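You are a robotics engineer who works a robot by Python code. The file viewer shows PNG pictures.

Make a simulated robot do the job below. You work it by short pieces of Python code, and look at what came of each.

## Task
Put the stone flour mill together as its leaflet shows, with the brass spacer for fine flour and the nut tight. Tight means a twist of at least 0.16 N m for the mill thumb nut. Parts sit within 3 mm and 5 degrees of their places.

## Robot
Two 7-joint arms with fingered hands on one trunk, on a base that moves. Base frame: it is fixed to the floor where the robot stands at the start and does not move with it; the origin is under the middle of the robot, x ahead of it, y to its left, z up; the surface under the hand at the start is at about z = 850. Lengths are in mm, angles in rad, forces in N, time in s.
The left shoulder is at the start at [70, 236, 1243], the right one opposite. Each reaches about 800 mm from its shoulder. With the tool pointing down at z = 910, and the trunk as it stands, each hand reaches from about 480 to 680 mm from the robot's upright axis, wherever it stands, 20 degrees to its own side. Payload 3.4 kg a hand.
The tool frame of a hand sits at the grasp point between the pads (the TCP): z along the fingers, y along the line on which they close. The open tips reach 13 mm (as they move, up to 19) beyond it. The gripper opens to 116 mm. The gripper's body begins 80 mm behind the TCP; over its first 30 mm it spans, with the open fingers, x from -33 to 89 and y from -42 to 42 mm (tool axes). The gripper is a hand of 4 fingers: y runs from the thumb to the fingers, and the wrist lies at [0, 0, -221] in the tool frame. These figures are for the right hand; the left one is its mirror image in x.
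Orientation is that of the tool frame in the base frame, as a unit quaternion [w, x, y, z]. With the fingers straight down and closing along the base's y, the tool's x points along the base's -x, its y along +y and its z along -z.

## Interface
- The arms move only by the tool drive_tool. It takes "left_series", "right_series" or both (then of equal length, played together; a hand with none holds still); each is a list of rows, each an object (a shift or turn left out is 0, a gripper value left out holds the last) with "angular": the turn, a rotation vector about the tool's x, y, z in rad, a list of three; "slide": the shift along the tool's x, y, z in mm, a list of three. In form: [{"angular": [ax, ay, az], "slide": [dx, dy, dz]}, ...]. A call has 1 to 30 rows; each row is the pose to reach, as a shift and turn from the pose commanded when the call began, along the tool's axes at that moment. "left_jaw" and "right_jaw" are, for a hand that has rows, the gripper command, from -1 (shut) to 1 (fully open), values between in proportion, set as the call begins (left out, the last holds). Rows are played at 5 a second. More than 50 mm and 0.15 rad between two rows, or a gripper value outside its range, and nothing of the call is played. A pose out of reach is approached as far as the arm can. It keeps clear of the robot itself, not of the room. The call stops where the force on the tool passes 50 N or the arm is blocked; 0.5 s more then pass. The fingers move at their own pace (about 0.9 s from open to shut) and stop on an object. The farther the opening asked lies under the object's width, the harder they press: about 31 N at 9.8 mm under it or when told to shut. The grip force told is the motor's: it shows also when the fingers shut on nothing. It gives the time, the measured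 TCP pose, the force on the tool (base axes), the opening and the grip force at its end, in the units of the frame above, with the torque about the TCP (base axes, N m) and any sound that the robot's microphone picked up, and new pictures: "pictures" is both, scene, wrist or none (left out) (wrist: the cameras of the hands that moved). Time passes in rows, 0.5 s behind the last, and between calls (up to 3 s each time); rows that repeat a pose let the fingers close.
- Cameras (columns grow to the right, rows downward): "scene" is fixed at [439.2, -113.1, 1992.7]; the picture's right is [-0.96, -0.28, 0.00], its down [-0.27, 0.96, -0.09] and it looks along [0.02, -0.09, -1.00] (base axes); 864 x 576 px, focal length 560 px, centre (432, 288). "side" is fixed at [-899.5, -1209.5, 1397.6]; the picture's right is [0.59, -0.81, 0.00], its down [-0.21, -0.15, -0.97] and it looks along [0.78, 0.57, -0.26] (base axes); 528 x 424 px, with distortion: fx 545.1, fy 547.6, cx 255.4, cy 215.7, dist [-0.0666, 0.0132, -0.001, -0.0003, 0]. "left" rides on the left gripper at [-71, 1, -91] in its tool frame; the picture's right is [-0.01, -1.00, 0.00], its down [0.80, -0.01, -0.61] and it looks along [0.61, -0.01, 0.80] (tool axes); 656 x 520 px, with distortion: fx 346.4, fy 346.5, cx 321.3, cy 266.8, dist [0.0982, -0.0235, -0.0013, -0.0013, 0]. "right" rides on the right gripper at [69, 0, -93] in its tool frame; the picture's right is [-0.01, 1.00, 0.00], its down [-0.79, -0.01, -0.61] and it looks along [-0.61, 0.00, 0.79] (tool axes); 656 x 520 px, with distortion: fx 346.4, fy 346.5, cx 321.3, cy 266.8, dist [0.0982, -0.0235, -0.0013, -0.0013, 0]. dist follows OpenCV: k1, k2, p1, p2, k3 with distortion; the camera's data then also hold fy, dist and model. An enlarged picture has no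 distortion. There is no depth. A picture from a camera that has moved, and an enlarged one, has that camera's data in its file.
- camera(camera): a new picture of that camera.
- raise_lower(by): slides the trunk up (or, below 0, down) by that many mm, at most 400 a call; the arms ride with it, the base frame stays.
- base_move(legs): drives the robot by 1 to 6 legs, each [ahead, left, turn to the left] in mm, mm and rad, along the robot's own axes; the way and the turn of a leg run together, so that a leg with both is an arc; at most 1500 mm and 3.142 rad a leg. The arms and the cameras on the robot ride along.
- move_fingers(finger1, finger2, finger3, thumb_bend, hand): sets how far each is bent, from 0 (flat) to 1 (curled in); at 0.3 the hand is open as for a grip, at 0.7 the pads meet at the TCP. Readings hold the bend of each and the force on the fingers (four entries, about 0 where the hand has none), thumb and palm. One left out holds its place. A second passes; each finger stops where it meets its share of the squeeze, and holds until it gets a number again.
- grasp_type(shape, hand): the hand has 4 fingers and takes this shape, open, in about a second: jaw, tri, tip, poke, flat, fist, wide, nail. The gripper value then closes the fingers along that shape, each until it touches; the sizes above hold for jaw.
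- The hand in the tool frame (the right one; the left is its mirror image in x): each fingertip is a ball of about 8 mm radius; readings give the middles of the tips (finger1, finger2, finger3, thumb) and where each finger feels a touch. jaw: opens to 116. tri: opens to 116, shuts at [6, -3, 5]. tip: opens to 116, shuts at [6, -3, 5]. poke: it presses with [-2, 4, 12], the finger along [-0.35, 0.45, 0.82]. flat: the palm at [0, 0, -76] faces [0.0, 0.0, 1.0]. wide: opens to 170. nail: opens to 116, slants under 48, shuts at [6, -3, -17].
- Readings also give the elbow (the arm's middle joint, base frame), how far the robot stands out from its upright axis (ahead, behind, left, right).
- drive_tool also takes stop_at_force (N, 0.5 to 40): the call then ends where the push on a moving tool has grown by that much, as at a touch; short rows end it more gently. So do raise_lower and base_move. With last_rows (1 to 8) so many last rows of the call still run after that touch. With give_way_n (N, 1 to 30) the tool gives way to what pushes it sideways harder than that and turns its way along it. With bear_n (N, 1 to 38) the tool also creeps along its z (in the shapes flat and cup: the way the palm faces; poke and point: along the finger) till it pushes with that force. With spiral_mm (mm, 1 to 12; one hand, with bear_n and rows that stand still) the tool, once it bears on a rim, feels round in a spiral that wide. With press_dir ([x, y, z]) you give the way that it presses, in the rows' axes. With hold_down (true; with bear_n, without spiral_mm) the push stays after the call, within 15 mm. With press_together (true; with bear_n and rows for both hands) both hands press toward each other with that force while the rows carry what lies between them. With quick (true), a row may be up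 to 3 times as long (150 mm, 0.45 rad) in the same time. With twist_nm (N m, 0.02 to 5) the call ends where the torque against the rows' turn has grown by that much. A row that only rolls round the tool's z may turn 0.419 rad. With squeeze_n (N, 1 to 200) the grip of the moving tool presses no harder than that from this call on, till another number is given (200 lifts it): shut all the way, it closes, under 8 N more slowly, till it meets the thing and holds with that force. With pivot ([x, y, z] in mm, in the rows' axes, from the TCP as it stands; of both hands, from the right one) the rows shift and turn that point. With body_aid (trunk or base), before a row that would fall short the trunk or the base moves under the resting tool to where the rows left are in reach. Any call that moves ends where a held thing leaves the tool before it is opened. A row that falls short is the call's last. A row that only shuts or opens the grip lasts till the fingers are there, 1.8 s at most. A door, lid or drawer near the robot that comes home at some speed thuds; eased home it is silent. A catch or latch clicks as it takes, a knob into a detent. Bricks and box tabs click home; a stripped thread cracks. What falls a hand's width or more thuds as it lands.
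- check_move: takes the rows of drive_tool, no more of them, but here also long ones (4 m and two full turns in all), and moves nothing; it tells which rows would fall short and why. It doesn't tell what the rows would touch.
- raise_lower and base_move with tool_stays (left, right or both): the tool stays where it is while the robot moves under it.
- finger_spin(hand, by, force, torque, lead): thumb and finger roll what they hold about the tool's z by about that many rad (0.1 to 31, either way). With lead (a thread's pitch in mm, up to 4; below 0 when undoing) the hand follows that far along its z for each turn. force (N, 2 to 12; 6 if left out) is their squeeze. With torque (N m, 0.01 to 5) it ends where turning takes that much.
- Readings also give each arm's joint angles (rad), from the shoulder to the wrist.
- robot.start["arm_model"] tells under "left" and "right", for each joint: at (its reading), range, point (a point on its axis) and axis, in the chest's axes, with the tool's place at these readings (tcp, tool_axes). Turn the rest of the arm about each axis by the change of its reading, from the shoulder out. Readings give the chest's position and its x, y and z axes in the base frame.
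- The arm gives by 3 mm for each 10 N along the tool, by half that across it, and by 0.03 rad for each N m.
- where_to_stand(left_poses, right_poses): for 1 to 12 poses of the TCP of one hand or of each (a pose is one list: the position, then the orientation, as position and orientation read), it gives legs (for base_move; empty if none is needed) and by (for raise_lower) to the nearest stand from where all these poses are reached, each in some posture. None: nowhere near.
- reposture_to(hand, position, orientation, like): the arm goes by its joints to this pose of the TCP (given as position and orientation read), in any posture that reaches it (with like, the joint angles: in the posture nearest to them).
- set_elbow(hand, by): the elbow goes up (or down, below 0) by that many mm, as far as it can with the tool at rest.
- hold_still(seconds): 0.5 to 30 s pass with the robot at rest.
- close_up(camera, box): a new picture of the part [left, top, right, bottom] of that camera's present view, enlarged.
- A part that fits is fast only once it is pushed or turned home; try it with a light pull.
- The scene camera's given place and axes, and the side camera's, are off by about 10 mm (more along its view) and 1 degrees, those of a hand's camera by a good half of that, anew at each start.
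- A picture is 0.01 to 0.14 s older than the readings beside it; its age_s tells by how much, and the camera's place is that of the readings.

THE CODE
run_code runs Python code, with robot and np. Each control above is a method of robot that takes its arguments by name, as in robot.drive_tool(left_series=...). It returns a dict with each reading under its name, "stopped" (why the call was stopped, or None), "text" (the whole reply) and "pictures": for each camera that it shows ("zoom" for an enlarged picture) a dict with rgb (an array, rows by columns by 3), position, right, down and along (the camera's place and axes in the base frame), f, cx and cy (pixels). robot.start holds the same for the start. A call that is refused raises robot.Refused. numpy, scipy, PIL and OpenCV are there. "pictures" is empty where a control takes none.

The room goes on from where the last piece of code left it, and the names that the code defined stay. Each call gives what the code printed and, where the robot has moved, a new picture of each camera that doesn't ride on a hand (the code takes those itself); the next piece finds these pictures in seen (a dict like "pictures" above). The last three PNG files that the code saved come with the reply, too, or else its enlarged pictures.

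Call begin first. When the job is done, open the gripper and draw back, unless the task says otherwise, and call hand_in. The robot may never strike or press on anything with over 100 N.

Request:
begin()

```text
The code runs in /workdir/runs/start0.
t: 0.0
left_position: [406.4, -64.4, 1157.1]
left_orientation: [-0.001, 0.0, 1.0, 0.001]
left_ft_force: [0.3, -0.3, 0.6]
left_torque: [-0.03, 0.03, -0.03]
left_grip_width: 115.8
left_finger_force: 0.0
left_shape: jaw
left_bend: [0.3, 0.3, 0.3, 0.3]
left_finger forces: [0.1, 0.1, 0.0, 0.0, 0.1, 0.1]
left_fingertips: [[-19.0, 66.0, 4.8], [18.9, 66.7, 5.4], [19.3, -65.9, 5.3], [-18.5, -65.3, 5.3]]
left_joint angles: [1.874, 0.077, -1.48, 1.463, -1.279, 1.712, -0.152]
left_elbow: [330.5, 225.5, 1326.5]
right_position: [322.5, -358.3, 1147.6]
right_orientation: [0.0, 0.0, 1.0, -0.001]
right_ft_force: [0.0, -0.6, -1.2]
right_torque: [0.0, 0.0, 0.02]
right_grip_width: 115.7
right_finger_force: 0.0
right_shape: jaw
right_bend: [0.3, 0.3, 0.3, 0.3]
right_finger forces: [0.1, 0.0, 0.0, 0.1, 0.0, 0.0]
right_fingertips: [[18.7, 65.4, 4.9], [-18.3, 66.4, 5.5], [-18.6, -66.2, 5.0], [19.3, -66.0, 5.0]]
right_joint angles: [0.545, 1.871, -0.195, 2.236, -1.141, 1.689, 2.152]
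right_elbow: [56.8, -497.8, 1323.6]
trunk travel left (down, up): [-750.0, 190.0]
robot x, y, heading: [1.8, -3.8, -0.001]
stands out: [502.0, 263.0, 295.0, 575.0]
chest position: [2.7, -1.4, 1243.5]
chest axes: [[1.0, 0.0, -0.0021], [0.0, 1.0, 0.0016], [0.0021, -0.0016, 1.0]]
at 0 s; pictures: scene, side
```

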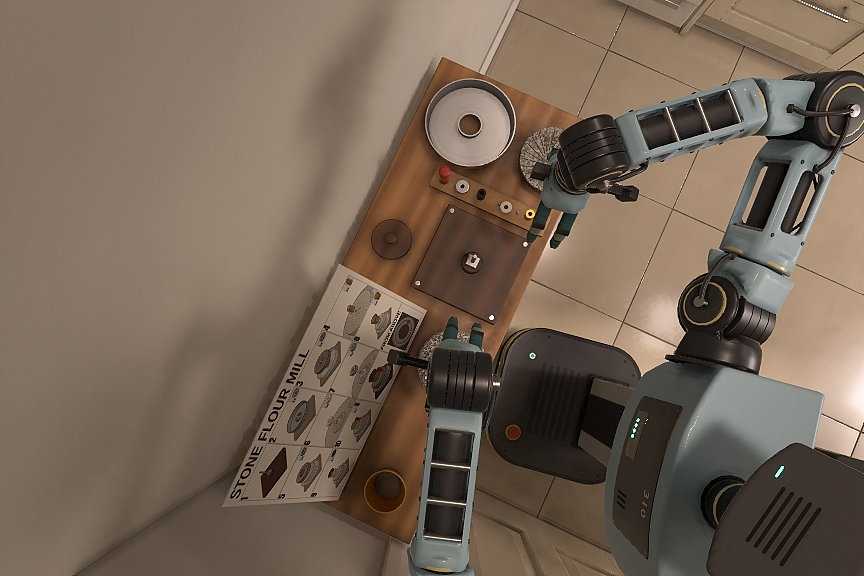

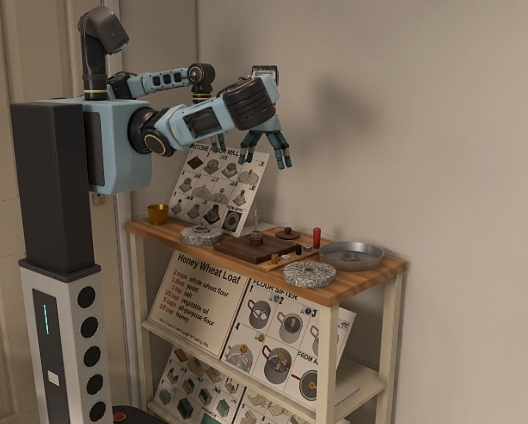

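```python
from PIL import Image
import cv2, time
print(robot.start.keys())
print(robot.start['arm_model'])
def save(p, name):
    Image.fromarray(p['rgb']).save(name)
r=robot.close_up(camera='scene', box=[215,255,435,515]); z=r['pictures']['zoom']; print(z['rgb'].shape, {k:v for k,v in z.items() if k!='rgb'})
Image.fromarray(z['rgb']).rotate(-65,expand=True,resample=Image.BICUBIC).save('a.png')
r=robot.close_up(camera='scene', box=[360,60,580,340]); save(r['pictures']['zoom'],'b.png')
r=robot.close_up(camera='side', box=[140,130,410,310]); save(r['pictures']['zoom'],'c.png')
```

```text
dict_keys(['stopped', 'text', 't', 'left_position', 'left_orientation', 'left_ft_force', 'left_torque', 'left_grip_width', 'left_finger_force', 'left_shape', 'left_bend', 'left_finger forces', 'left_fingertips', 'left_joint angles', 'left_elbow', 'right_position', 'right_orientation', 'right_ft_force', 'right_torque', 'right_grip_width', 'right_finger_force', 'right_shape', 'right_bend', 'right_finger forces', 'right_fingertips', 'right_joint angles', 'right_elbow', 'trunk travel left (down, up)', 'robot x, y, heading', 'stands out', 'chest position', 'chest axes', 'pictures', 'arm_model'])
{'left': {'at': [1.87501, 0.07749, -1.48056, 1.46189, -1.27968, 1.7113, -0.15184], 'range': [[-1.15192, 2.96706], [-0.40143, 2.56563], [-2.56563, 2.56563], [0.03491, 2.51327], [-2.86234, 2.86234], [-2.00713, 2.00713], [-3.00197, 3.00197]], 'point': [[67.4, 171.2, 0.0], [67.4, 238.1, -0.2], [145.4, 244.5, 24.5], [328.7, 231.0, 85.2], [370.2, 141.3, 107.3], [401.0, -60.7, 136.7], [401.2, -60.8, 81.7]], 'axis': [[0.0, -1.0, 0.0016], [-0.3015, 0.0015, 0.9535], [-0.9506, -0.078, -0.3005], [0.307, -0.0913, -0.9473], [-0.1494, 0.9784, -0.1427], [0.9885, 0.1514, 0.0028], [-0.0032, 0.0022, 1.0]], 'slides': [False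, False, False, False, False, False, False], 'tcp': [401.7, -61.2, -84.7], 'tool_axes': [[-1.0, -0.0001, -0.0032], [-0.0001, 1.0, -0.0022], [0.0032, -0.0022, -1.0]]}, 'right': {'at': [0.54542, 1.87047, -0.19583, 2.23646, -1.14127, 1.69018, 2.15112], 'range': [[-1.15192, 2.96706], [-0.40143, 2.56563], [-2.56563, 2.56563], [0.03491, 2.51327], [-2.86234, 2.86234], [-2.00713, 2.00713], [-3.00197, 3.00197]], 'point': [[67.4, -167.2, 0.5], [67.4, -234.1, 0.6], [54.8, -312.4, 21.4], [52.1, -496.9, 80.1], [145.8, -466.5, 103.7], [317.0, -354.0, 128.5], [317.2, -354.1, 73.5]], 'axis': [[0.0, -1.0, 0.0016], [-0.8538, -0.0008, -0.5206], [-0.1536, -0.955, 0.2536], [-0.3218, 0.291, 0.901], [0.8297, 0.5451, 0.1203], [-0.5487, 0.836, -0.0038], [0.0031, -0.0025, -1.0]], 'slides': [False, False, False, False, False, False, False], 'tcp': [317.7, -354.6, -92.9], 'tool_axes': [[-1.0, -0.0004, -0.0031], [-0.0004, 1.0, -0.0025], [0.0031, -0.0025, -1.0]]}}
(576, 864, 3) {'position': array([ 439.2, -113.1, 1992.7]), 'right': array([-0.9613, -0.2754,  0.    ]), 'down': array([-0.2742,  0.9574, -0.0903]), 'along': array([ 0.0249, -0.0868, -0.9959]), 'f': 1239.6, 'cx': 669.0, 'cy': 73.1, 'age_s': 0.101}
at 0 s; pictures: a.png, b.png, c.png
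```

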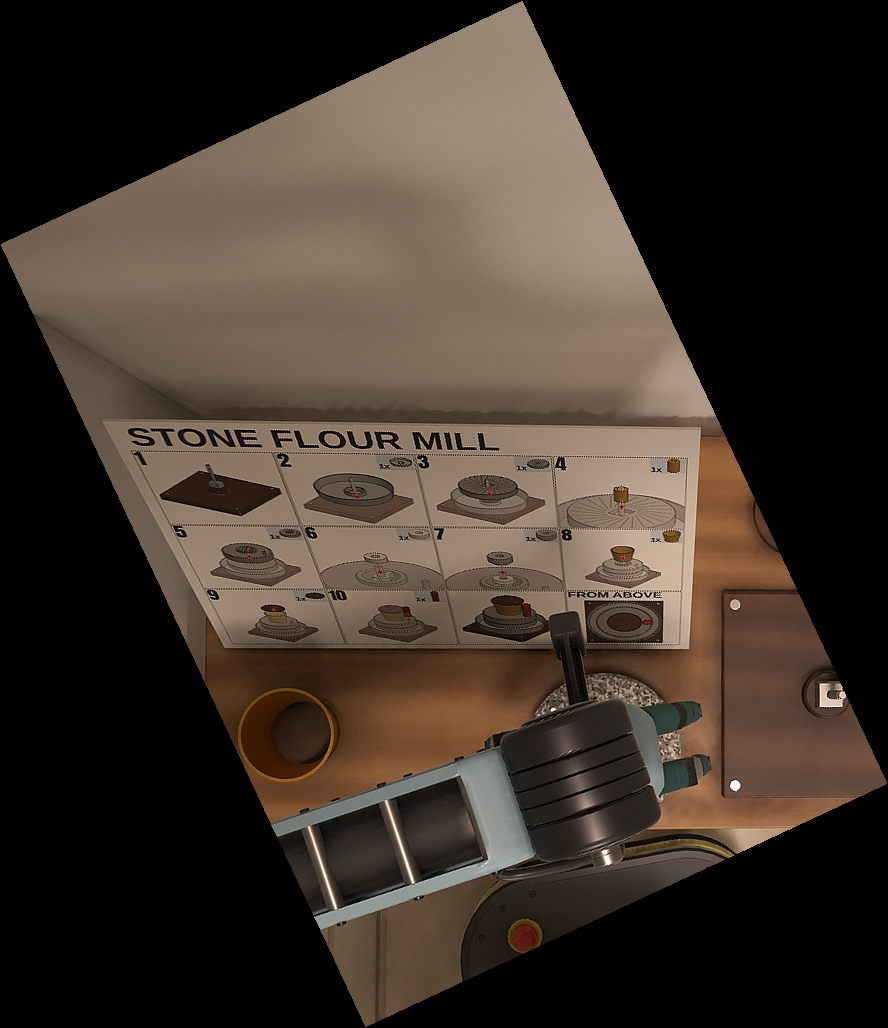

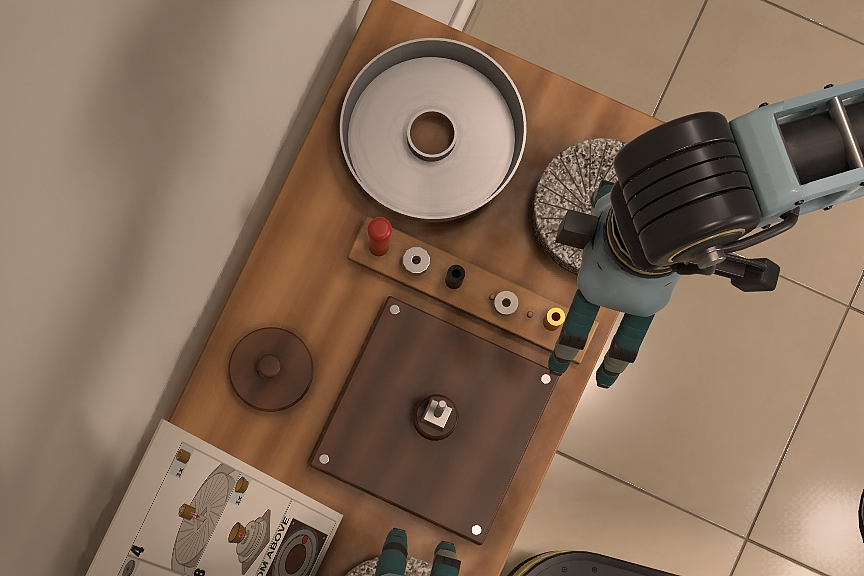

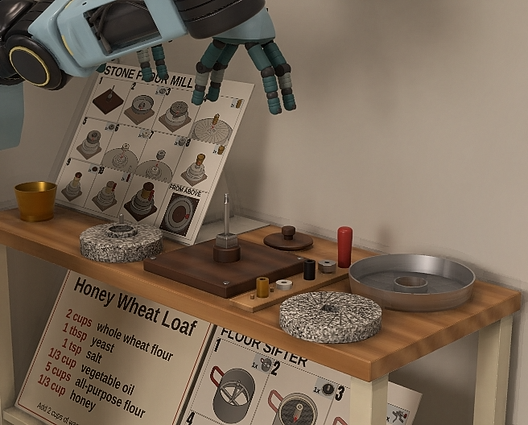

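```python
def zoom(cam, box):
    return robot.close_up(camera=cam, box=[int(v) for v in box])['pictures']['zoom']
for n,box in zip('abc',[[290,260,434,390],[255,330,400,450],[225,410,370,510]]):
    z=zoom('scene',box)
    Image.fromarray(z['rgb']).rotate(-65,expand=True,resample=Image.BICUBIC).save(n+'.png')
```

```text
at 0 s; pictures: a.png, b.png, c.png
```

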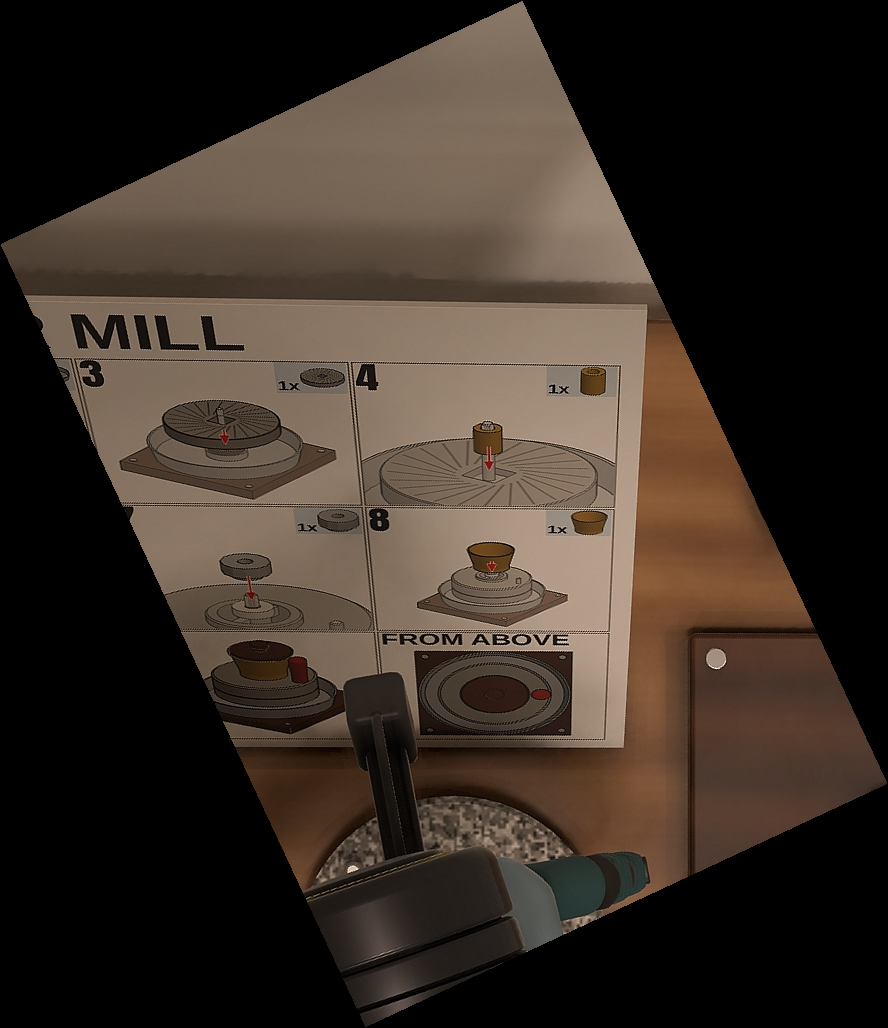

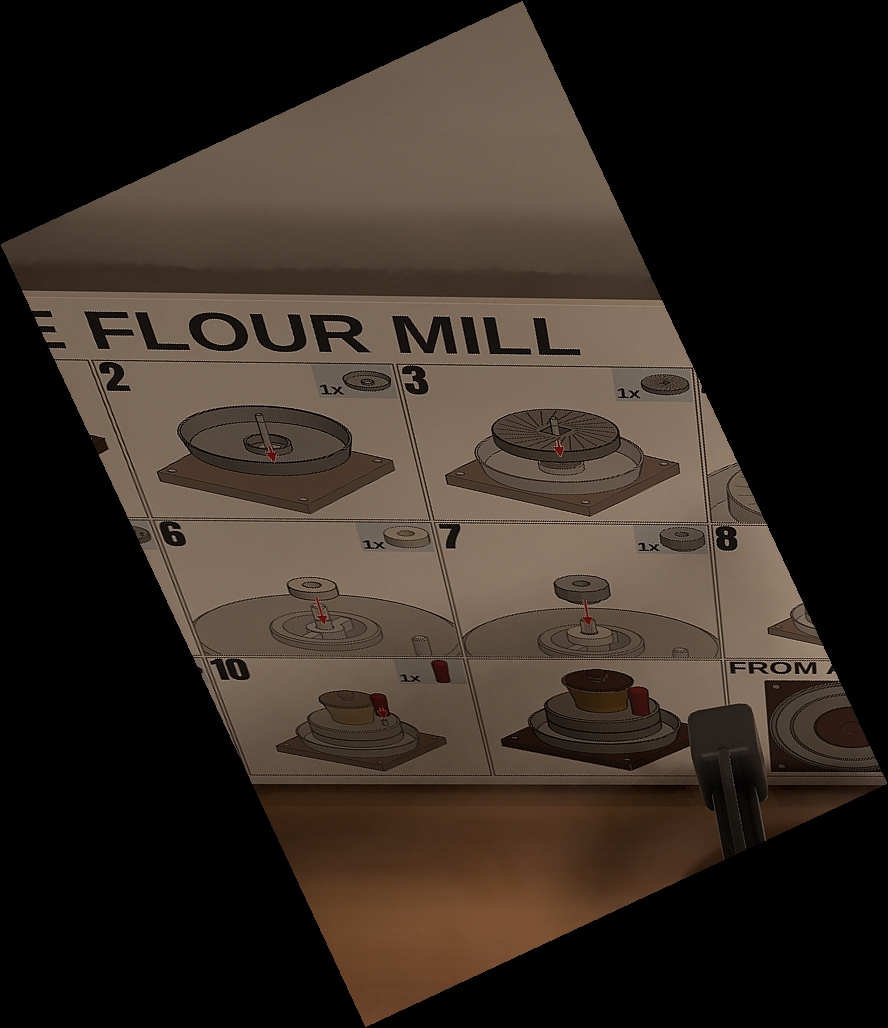

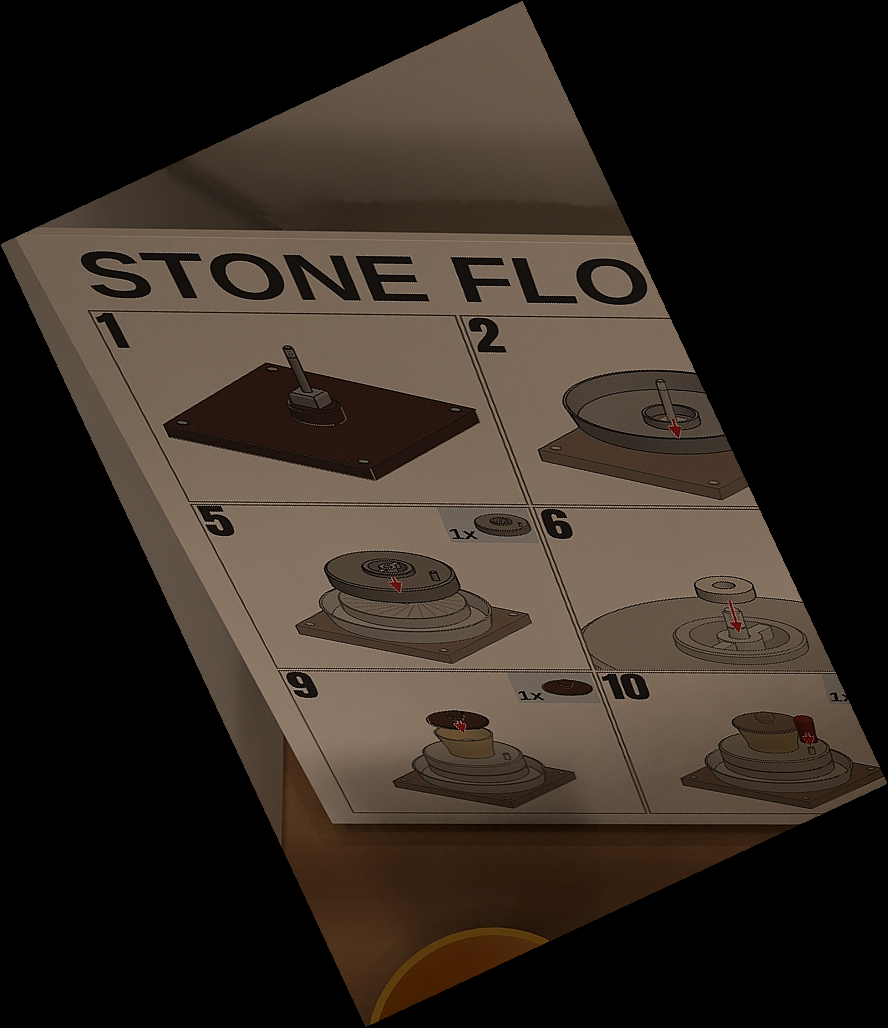

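```python
for n,c in zip('ab',['left','right']):
    r=robot.camera(camera=c); p=r['pictures'][c]; save(p,n+'.png'); print({k:v for k,v in p.items() if k!='rgb'})
z=zoom('side',[250,215,340,285]); save(z,'c.png')
```

```text
{'position': array([ 477.5,  -65. , 1250.3]), 'right': array([ 0.0087, -1.    , -0.0016]), 'down': array([-0.7941, -0.0079,  0.6077]), 'along': array([-0.6077, -0.004 , -0.7941]), 'f': 346.4, 'cx': 321.3, 'cy': 266.8, 'fy': 346.5, 'dist': array([ 0.0982, -0.0235, -0.0013, -0.0013,  0.    ]), 'model': 'radial', 'age_s': 0.027}
{'position': array([ 253.6, -356.6, 1241. ]), 'right': array([9.8e-03, 1.0e+00, 7.0e-04]), 'down': array([ 0.7959, -0.0082,  0.6053]), 'along': array([ 0.6053, -0.0053, -0.7959]), 'f': 346.4, 'cx': 321.3, 'cy': 266.8, 'fy': 346.5, 'dist': array([ 0.0982, -0.0235, -0.0013, -0.0013,  0.    ]), 'model': 'radial', 'age_s': 0.031}
at 0 s; pictures: a.png, b.png, c.png
```

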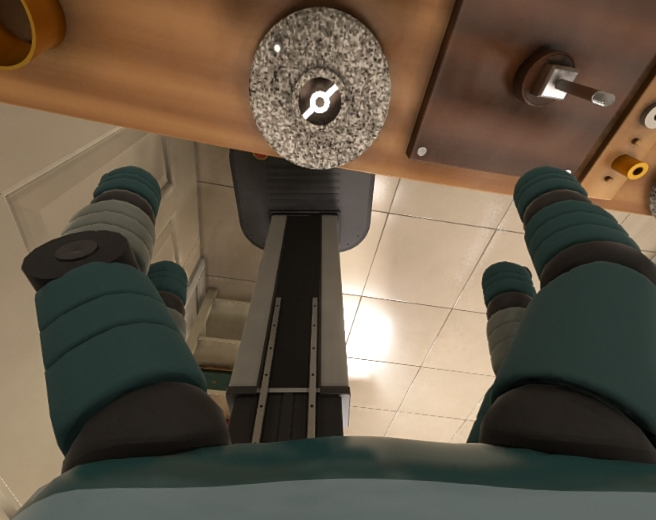

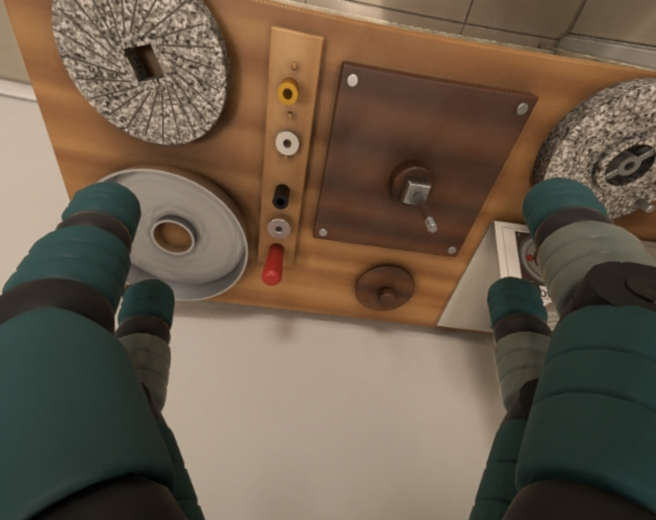

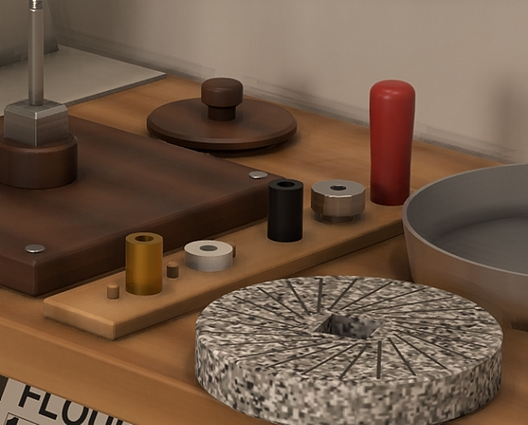

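```python
from scipy.spatial.transform import Rotation as Rot
from scipy.optimize import least_squares
np.set_printoptions(precision=2, suppress=True, linewidth=160)
def ray(p,u,v):
    if 'dist' in p and p.get('dist') is not None:
        K=np.array([[p['f'],0,p['cx']],[0,p.get('fy',p['f']),p['cy']],[0,0,1]])
        xy=cv2.undistortPoints(np.array([[[u,v]]],float),K,np.array(p['dist'],float))[0,0]
    else:
        xy=np.array([(u-p['cx'])/p['f'],(v-p['cy'])/p.get('fy',p['f'])])
    d=xy[0]*np.array(p['right'])+xy[1]*np.array(p['down'])+np.array(p['along'])
    return np.array(p['position'],float), d/np.linalg.norm(d)
def onz(p,u,v,z):
    o,d=ray(p,u,v); return o+d*(z-o[2])/d[2]
def proj(p,X):
    X=np.atleast_2d(X)-np.array(p['position'])
    c=np.stack([X@np.array(p['right']),X@np.array(p['down']),X@np.array(p['along'])],1)
    x=c[:,0]/c[:,2]; y=c[:,1]/c[:,2]
    if p.get('dist') is not None:
        k1,k2,p1,p2,k3=p['dist']; r2=x*x+y*y; s=1+k1*r2+k2*r2*r2+k3*r2**3
        x,y=x*s+2*p1*x*y+p2*(r2+2*x*x), y*s+p1*(r2+2*y*y)+2*p2*x*y
    return np.stack([p['f']*x+p['cx'],p.get('fy',p['f'])*y+p['cy']],1)
def tri(obs):
    A=np.zeros((3,3));b=np.zeros(3);rs=[ray(*o) for o in obs]
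    for o,d in rs:
        M=np.eye(3)-np.outer(d,d);A+=M;b+=M@o
    X=np.linalg.solve(A,b)
    return X,[round(float(np.linalg.norm(np.cross(X-o,d))),1) for o,d in rs]
S0=robot.start['pictures']['scene']; D0=robot.start['pictures']['side']
L0=robot.camera(camera='left')['pictures']['left']; R0=robot.camera(camera='right')['pictures']['right']
print('screw near right', tri([(S0,525.5,243.5),(R0,352.5,80),(L0,568,172)]))
print('screw near left', tri([(S0,491.5,317.5),(R0,522,109),(L0,422,151)]))
print('screw far right', tri([(S0,452,210),(R0,323,232)]))
print('screw far left', tri([(S0,417.5,283),(R0,452,250)]))
print('spindle top', tri([(S0,475,257),(R0,432,227),(L0,609,100)]))
print('brass', tri([(S0,530,214),(R0,287.5,94),(L0,638,171)]))
print('washer', tri([(S0,506,207),(R0,287,143)]))
print('nut', tri([(S0,462,186),(R0,279,229)]))
print('runner', tri([(R0,632,163),(L0,319.5,101)]))
print('bed', onz(R0,144,62,875))
print('pan', onz(S0,469,125,860), onz(R0,174,234,860))
print('lid', onz(S0,391,238,870))
print('hopper', onz(S0,385,491,900))
for uv in [(443,57),(580,118),(337,266),(412,546),(325,502)]: print(uv,onz(S0,*uv,850))
save(zoom('right',[30,0,330,200]),'a.png')
save(zoom('left',[230,0,420,180]),'b.png')
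save(zoom('side',[140,190,240,260]),'c.png')
```

```text
screw near right (array([ 315.89, -337.44,  876.4 ]), [12.4, 9.3, 6.8])
screw near left (array([ 342.92, -176.21,  884.21]), [10.9, 5.7, 8.5])
screw far right (array([ 468.64, -362.87,  896.29]), [7.1, 7.1])
screw far left (array([ 493.91, -206.8 ,  898.37]), [4.3, 4.3])
spindle top (array([ 409.79, -268.65,  979.34]), [10.3, 6.2, 7.2])
brass (array([ 323.27, -396.37,  888.16]), [10.9, 8.6, 4.3])
washer (array([ 366.79, -397.3 ,  899.13]), [7.5, 7.5])
nut (array([ 463.61, -414.49,  896.18]), [7.6, 7.6])
runner (array([396.  , -60.57, 897.57]), [5.1, 5.1])
bed [ 302.87 -513.59  875.  ]
pan [ 487.34 -561.62  860.  ] [ 489.37 -545.16  860.  ]
lid [ 575.41 -286.05  870.  ]
hopper [445.75 188.26 900.  ]
(443, 57) [ 581.3  -694.21  850.  ]
(580, 118) [ 266.85 -644.71  850.  ]
(337, 266) [ 668.24 -202.55  850.  ]
(412, 546) [365.21 288.37 850.  ]
(325, 502) [554.38 255.13 850.  ]
at 0 s; pictures: a.png, b.png, c.png
```

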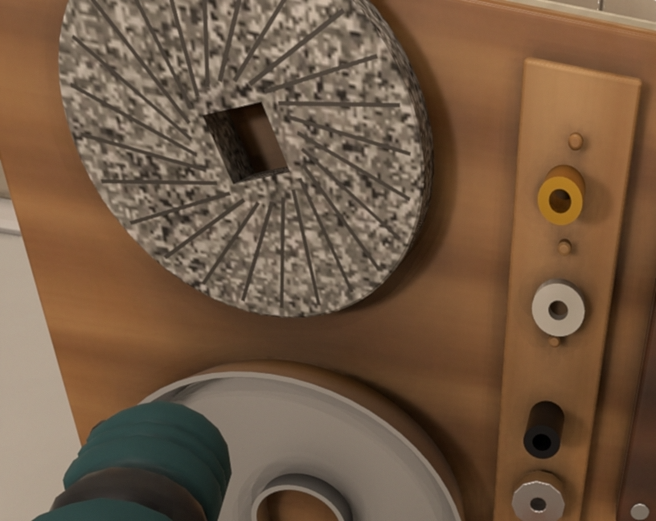

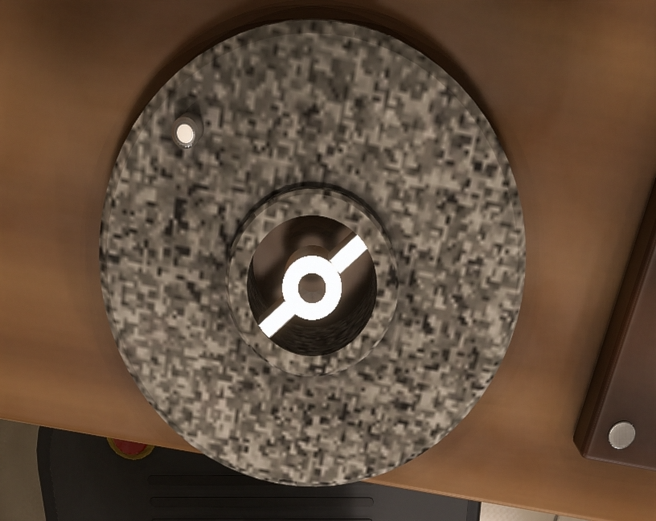

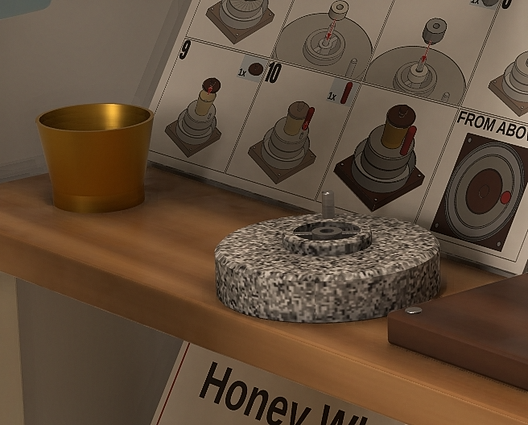

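```python
for uv in [(478,490),(540,520),(600,548),(520,0),(490,60),(640,12),(700,25),(864,75)]: print('floor',uv,onz(S0,*uv,0))
print('leaflet top right', tri([(S0,338,264),(D0,269.5,153)]))
print('leaflet bottom right', tri([(S0,426,309.5),(D0,242,234)]))
print('leaflet top left', tri([(S0,222,506),(D0,193,141)]))
print('leaflet bottom left', tri([(S0,338,500),(D0,166,215)]))
print({k:v for k,v in robot.start.items() if k in ('left_position','left_orientation','right_position','right_orientation')})
save(zoom('side',[0,0,264,212]),'a.png')
save(zoom('scene',[330,400,630,576]),'b.png')
```

```text
floor (478, 490) [142.51 344.56   0.  ]
floor (540, 520) [-89.87 382.56   0.  ]
floor (600, 548) [-311.85  415.69    0.  ]
floor (520, 0) [  470.36 -1420.55     0.  ]
floor (490, 60) [  516.05 -1163.36     0.  ]
floor (640, 12) [   26.12 -1498.6      0.  ]
floor (700, 25) [ -201.74 -1510.78     0.  ]
floor (864, 75) [ -831.1  -1489.04     0.  ]
leaflet top right (array([ 606.31, -177.28, 1130.3 ]), [8.4, 8.4])
leaflet bottom right (array([ 464.24, -162.48,  877.92]), [4.0, 4.0])
leaflet top left (array([ 664.9 ,  220.08, 1132.93]), [10.7, 10.7])
leaflet bottom left (array([524.66, 245.64, 864.25]), [7.4, 7.4])
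{'left_position': [406.4, -64.4, 1157.1], 'left_orientation': [-0.001, 0.0, 1.0, 0.001], 'right_position': [322.5, -358.3, 1147.6], 'right_orientation': [0.0, 0.0, 1.0, -0.001]}
at 0 s; pictures: a.png, b.png
```

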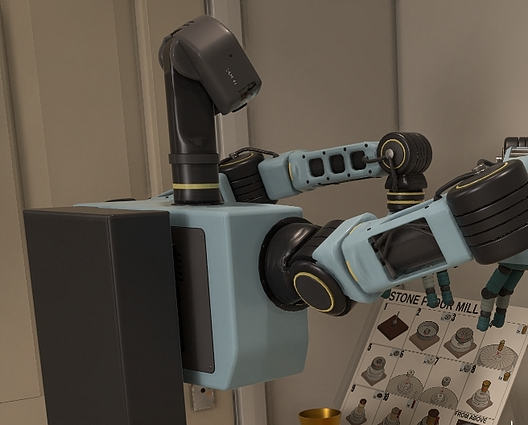

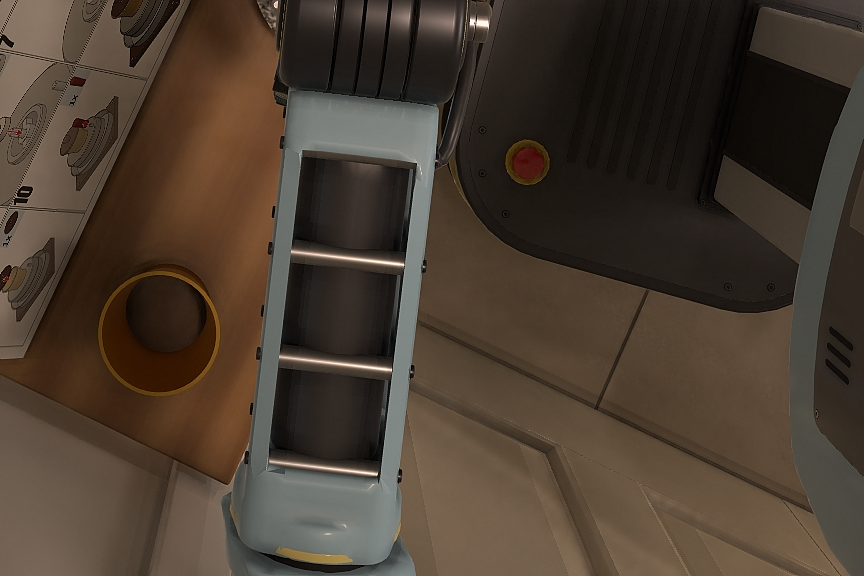

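```python
last={}
def upd(r):
    global last
    last=r; return r
def qR(q): return Rot.from_quat([q[1],q[2],q[3],q[0]]).as_matrix()
def Rq(R):
    q=Rot.from_matrix(R).as_quat(); return [float(q[3]),float(q[0]),float(q[1]),float(q[2])]
def pose(h,r=None):
    r=r or last
    return np.array(r[h+'_position'],float), qR(r[h+'_orientation'])
def Rz(a): return Rot.from_rotvec([0,0,a]).as_matrix()
def Rdown(yaw): return Rz(yaw)@np.diag([-1.,1,-1])
def brief(h,r=None):
    r=r or last
    p,R=pose(h,r)
    yaw=np.degrees(np.arctan2(-R[0,1],R[1,1]))
    print(h,'t',r['t'],'p',p,'yaw %.1f'%yaw,'z',np.round(R[:,2],3).tolist(),'F',r[h+'_ft_force'],'T',r[h+'_torque'],'w',r[h+'_grip_width'],'gf',r[h+'_finger_force'],'stop',r['stopped'])
r=upd(robot.base_move(legs=[[-31,-198,0],[0,0,-0.157]]))
print(r['text'])
```

```text
t: 2.9
left_position: [359.3, -328.3, 1156.9]
left_orientation: [0.0, 0.075, 0.997, 0.002]
left_ft_force: [-0.5, 1.1, -0.4]
left_torque: [-0.01, 0.0, -0.02]
left_grip_width: 115.8
left_finger_force: 0.1
left_shape: jaw
left_bend: [0.3, 0.3, 0.3, 0.3]
left_finger forces: [0.0, 0.1, 0.1, 0.0, 0.0, 0.0]
left_fingertips: [[-19.0, 66.0, 4.8], [18.9, 66.7, 5.4], [19.3, -65.9, 5.3], [-18.5, -65.3, 5.3]]
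left_joint angles: [1.874, 0.075, -1.48, 1.459, -1.279, 1.712, -0.152]
left_elbow: [331.2, -27.8, 1329.1]
right_position: [232.4, -605.3, 1147.7]
right_orientation: [-0.001, 0.076, 0.997, 0.002]
right_ft_force: [0.5, -0.6, -0.4]
right_torque: [0.02, -0.01, -0.05]
right_grip_width: 115.7
right_finger_force: 0.2
right_shape: jaw
right_bend: [0.3, 0.3, 0.3, 0.3]
right_finger forces: [0.0, 0.0, 0.0, 0.0, 0.1, 0.0]
right_fingertips: [[18.7, 65.4, 4.9], [-18.3, 66.4, 5.5], [-18.6, -66.2, 5.0], [19.3, -66.0, 5.0]]
right_joint angles: [0.545, 1.869, -0.195, 2.234, -1.141, 1.689, 2.15]
right_elbow: [-54.4, -705.0, 1323.5]
trunk travel left (down, up): [-750.0, 190.0]
robot x, y, heading: [-29.7, -200.9, -0.154]
stands out: [502.0, 263.0, 294.0, 576.0]
chest position: [-29.9, -205.7, 1243.0]
chest axes: [[0.9884, -0.1519, -0.0018], [0.1519, 0.9884, 0.0025], [0.0014, -0.0028, 1.0]]
at 3 s; pictures: scene, side
```

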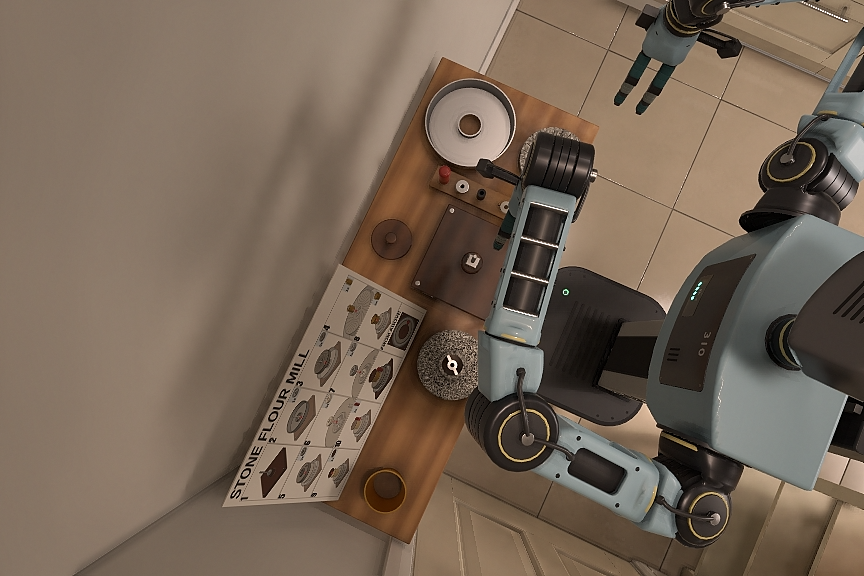

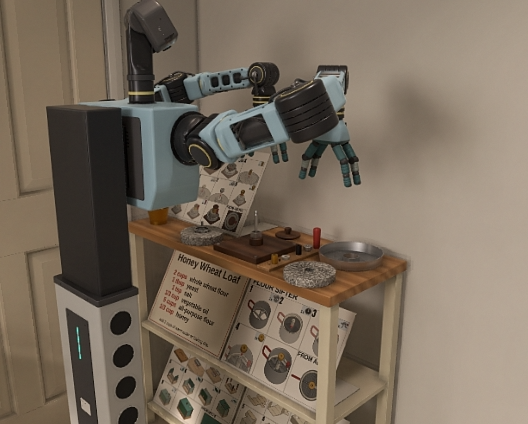

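```python
import pickle
Y0=-0.154
PICS={}
def mkrows(h,pts,step=35,astep=0.11,hold=0,ease=True,p0=None,R0_=None):
    p,R=pose(h)
    if p0 is not None: p,R=p0,R0_
    rows=[];pc,Rc=p.copy(),R.copy()
    for (pt,Rt) in pts:
        pt=pc if pt is None else np.array(pt,float); Rt=Rc if Rt is None else Rt
        rv=Rot.from_matrix(Rc.T@Rt).as_rotvec()
        k=1.45 if ease else 1.0
        n=max(1,int(np.ceil(k*max(np.linalg.norm(pt-pc)/step,np.linalg.norm(rv)/astep))))
        for i in range(1,n+1):
            s=i/n
            if ease: s=3*s*s-2*s**3
            pi=pc+(pt-pc)*s; Ri=Rc@Rot.from_rotvec(rv*s).as_matrix()
            rows.append((pi,Ri))
        pc,Rc=pt,Rt
    rows+= [rows[-1]]*hold
    return rows
def rel(rows,p,R):
    return [{'slide':(R.T@(pi-p)).tolist(),'angular':Rot.from_matrix(R.T@Ri).as_rotvec().tolist()} for pi,Ri in rows]
def path(h,pts,step=42,astep=0.13,hold=0,ease=True,jaw=None,check=True,**kw):
    rows=mkrows(h,pts,step,astep,hold,ease)
    p,R=pose(h)
    if check:
        sub=rows if len(rows)<=30 else [rows[int(i)] for i in np.linspace(0,len(rows)-1,30)]
        c=robot.check_move(**{h+'_series':rel(sub,p,R)})
        global lastcheck; lastcheck=c
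        if 'short' in c['text'].lower() and not okcheck(c):
            print('CHECK:',c['text']); raise RuntimeError('would fall short')
    while rows:
        ch,rows=rows[:30],rows[30:]
        a={h+'_series':rel(ch,p,R)}
        if jaw is not None: a[h+'_jaw']=jaw
        a.update(kw)
        r=upd(robot.drive_tool(**a))
        if r['stopped']: print('STOPPED',r['stopped']); break
        p,R=ch[-1]
    return r
def go(h,p=None,R=None,**kw): return path(h,[(p,R)],**kw)
def snap(c,name=None):
    r=robot.camera(camera=c); p=r['pictures'][c]
    if c in('left','right'):
        p['tcp']=pose(c, r if c+'_position' in r else last); p['hand']=c
    if name: PICS[name]=p
    return p
p,R=pose('left')
c=robot.check_move(left_series=rel(mkrows('left',[([430,-270,1100],Rdown(Y0))]),p,R)); print(c)
c=robot.check_move(left_series=rel(mkrows('left',[([630,-470,1100],Rdown(Y0))]),p,R)); print(c)
r=robot.camera(camera='left'); print(r.keys()); save(r['pictures']['left'],'a.png')
```

```text
{'stopped': None, 'text': 'every row is in reach\nleft fingertips at the last pose, as now bent (base frame): [[459.0, -205.0, 1095.0], [421.0, -199.0, 1095.0], [401.0, -330.0, 1095.0], [438.0, -336.0, 1095.0]]', 'every row is in reach': '', 'left fingertips at the last pose, as now bent (base frame)': [[459.0, -205.0, 1095.0], [421.0, -199.0, 1095.0], [401.0, -330.0, 1095.0], [438.0, -336.0, 1095.0]], 'pictures': {}}
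{'stopped': None, 'text': "left hand would fall short: row 6, 7, 8, 9, 10, 11, 12, 13 (row 6: the arm would meet the robot's body; short by 15.0 mm and 0.0 rad; no clear posture reaches the last pose from here; it does with the base 300.0 mm ahead and 0.0 to the left; with body_aid the robot looks for a place from which the rows are in reach)\nleft fingertips at the last pose, as now bent (base frame): [[659.0, -406.0, 1095.0], [621.0, -400.0, 1095.0], [601.0, -530.0, 1096.0], [638.0, -536.0, 1096.0]]", 'left hand would fall short': "row 6, 7, 8, 9, 10, 11, 12, 13 (row 6: the arm would meet the robot's body; short by 15.0 mm and 0.0 rad; no clear posture reaches the last pose from here; it does with the base 300.0 mm ahead and 0.0 to the left; with body_aid the robot looks for a place from which the rows are in reach)", 'left fingertips at the last pose, as now bent (base frame)': [[659.0, -406.0, 1095.0], [621.0, -400.0, 1095.0], [601.0, -530.0, 1096.0], [638.0, -536.0, 1096.0]], 'pictures': {}}
dict_keys(['stopped', 'text', 'taken', 'pictures'])
at 3 s; pictures: scene, side, a.png
```

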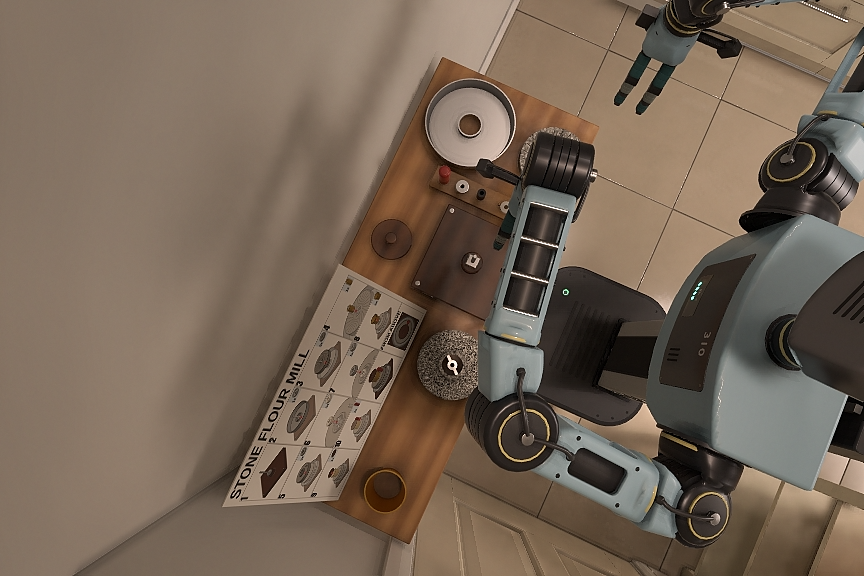

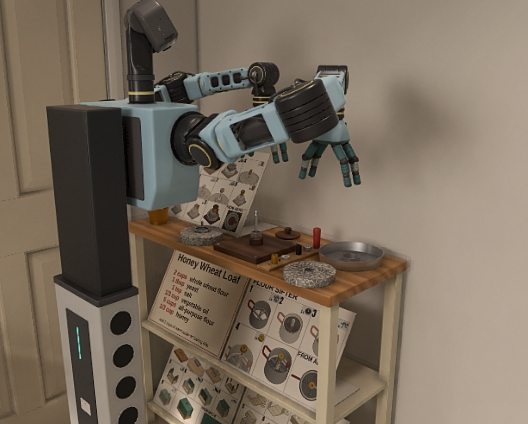

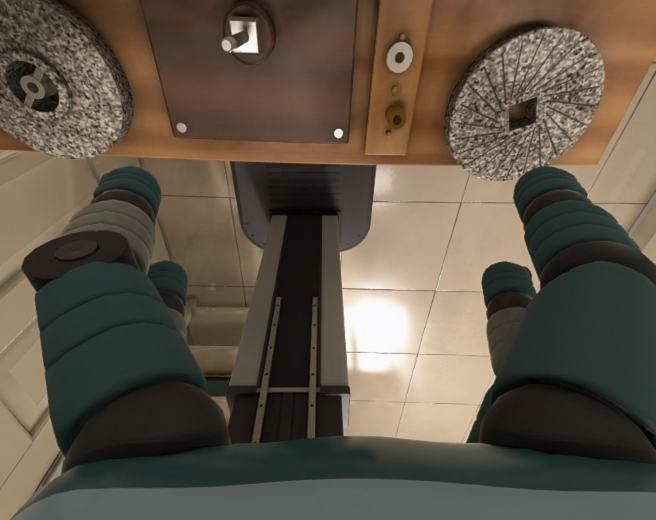

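```python
def okcheck(c): return 'every row is in reach' in c['text']
def Ry(a): return Rot.from_rotvec([0,a,0]).as_matrix()
def Rx(a): return Rot.from_rotvec([a,0,0]).as_matrix()
def sheet(names,fn,cols=2,scale=1.0):
    ims=[PICS[n]['rgb'] for n in names]
    while len(ims)%cols: ims.append(np.zeros_like(ims[0]))
    im=np.vstack([np.hstack(ims[i:i+cols]) for i in range(0,len(ims),cols)])
    if scale!=1: im=cv2.resize(im,None,fx=scale,fy=scale,interpolation=cv2.INTER_AREA)
    Image.fromarray(im).save(fn)
snap('left','L1')
views=[([430,-300,1110],Y0,-0.35,0),([440,-310,1070],Y0+0.45,-0.3,0),([440,-270,1080],Y0-0.5,-0.3,0),([470,-280,1120],Y0,-0.05,0),([400,-260,1070],Y0,-0.55,0),([420,-230,1100],Y0+0.1,-0.3,0.25),([410,-310,1100],Y0-0.1,-0.3,-0.2)]
for i,(p,yaw,ty,tx) in enumerate(views):
    try:
        go('left',p,Rdown(yaw)@Ry(ty)@Rx(tx),hold=2); brief('left'); snap('left','L%d'%(i+2))
    except RuntimeError as e: print(i,e)
ns=[n for n in PICS if n.startswith('L')]
print(ns); sheet(ns[:4],'a.png'); sheet(ns[4:],'b.png')
```

```text
left t 4.8 p [ 429.  -297.4 1109.5] yaw -8.9 z [0.334, -0.055, -0.941] F [-0.6, -0.4, 1.0] T [-0.01, -0.04, 0.02] w 115.8 gf 0.1 stop None
left t 6.5 p [ 441.1 -310.1 1072. ] yaw 16.9 z [0.286, 0.09, -0.954] F [-0.1, -0.2, 0.0] T [-0.02, 0.02, -0.01] w 115.8 gf 0.0 stop None
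left t 9.2 p [ 440.1 -268.7 1078.7] yaw -37.3 z [0.236, -0.18, -0.955] F [0.0, -0.3, -0.2] T [0.0, 0.02, -0.01] w 115.8 gf 0.0 stop None
left t 11.1 p [ 470.8 -282.  1120. ] yaw -9.0 z [0.045, -0.012, -0.999] F [-0.4, 0.7, -0.3] T [-0.01, 0.0, -0.01] w 115.8 gf 0.0 stop None
left t 12.8 p [ 399.5 -258.7 1070. ] yaw -8.9 z [0.52, -0.084, -0.85] F [0.3, 0.5, -0.6] T [0.04, 0.03, 0.03] w 115.8 gf 0.1 stop None
left t 14.1 p [ 420.1 -231.3 1099.7] yaw -7.5 z [0.271, -0.258, -0.927] F [0.2, 0.1, 0.3] T [0.01, 0.03, 0.0] w 115.8 gf 0.0 stop None
left t 15.9 p [ 410.5 -307.6 1100.8] yaw -11.1 z [0.33, 0.121, -0.936] F [0.0, 0.1, -0.3] T [0.0, 0.0, -0.02] w 115.8 gf 0.1 stop None
['L1', 'L2', 'L3', 'L4', 'L5', 'L6', 'L7', 'L8']
at 16 s; pictures: scene, side, a.png, b.png
```

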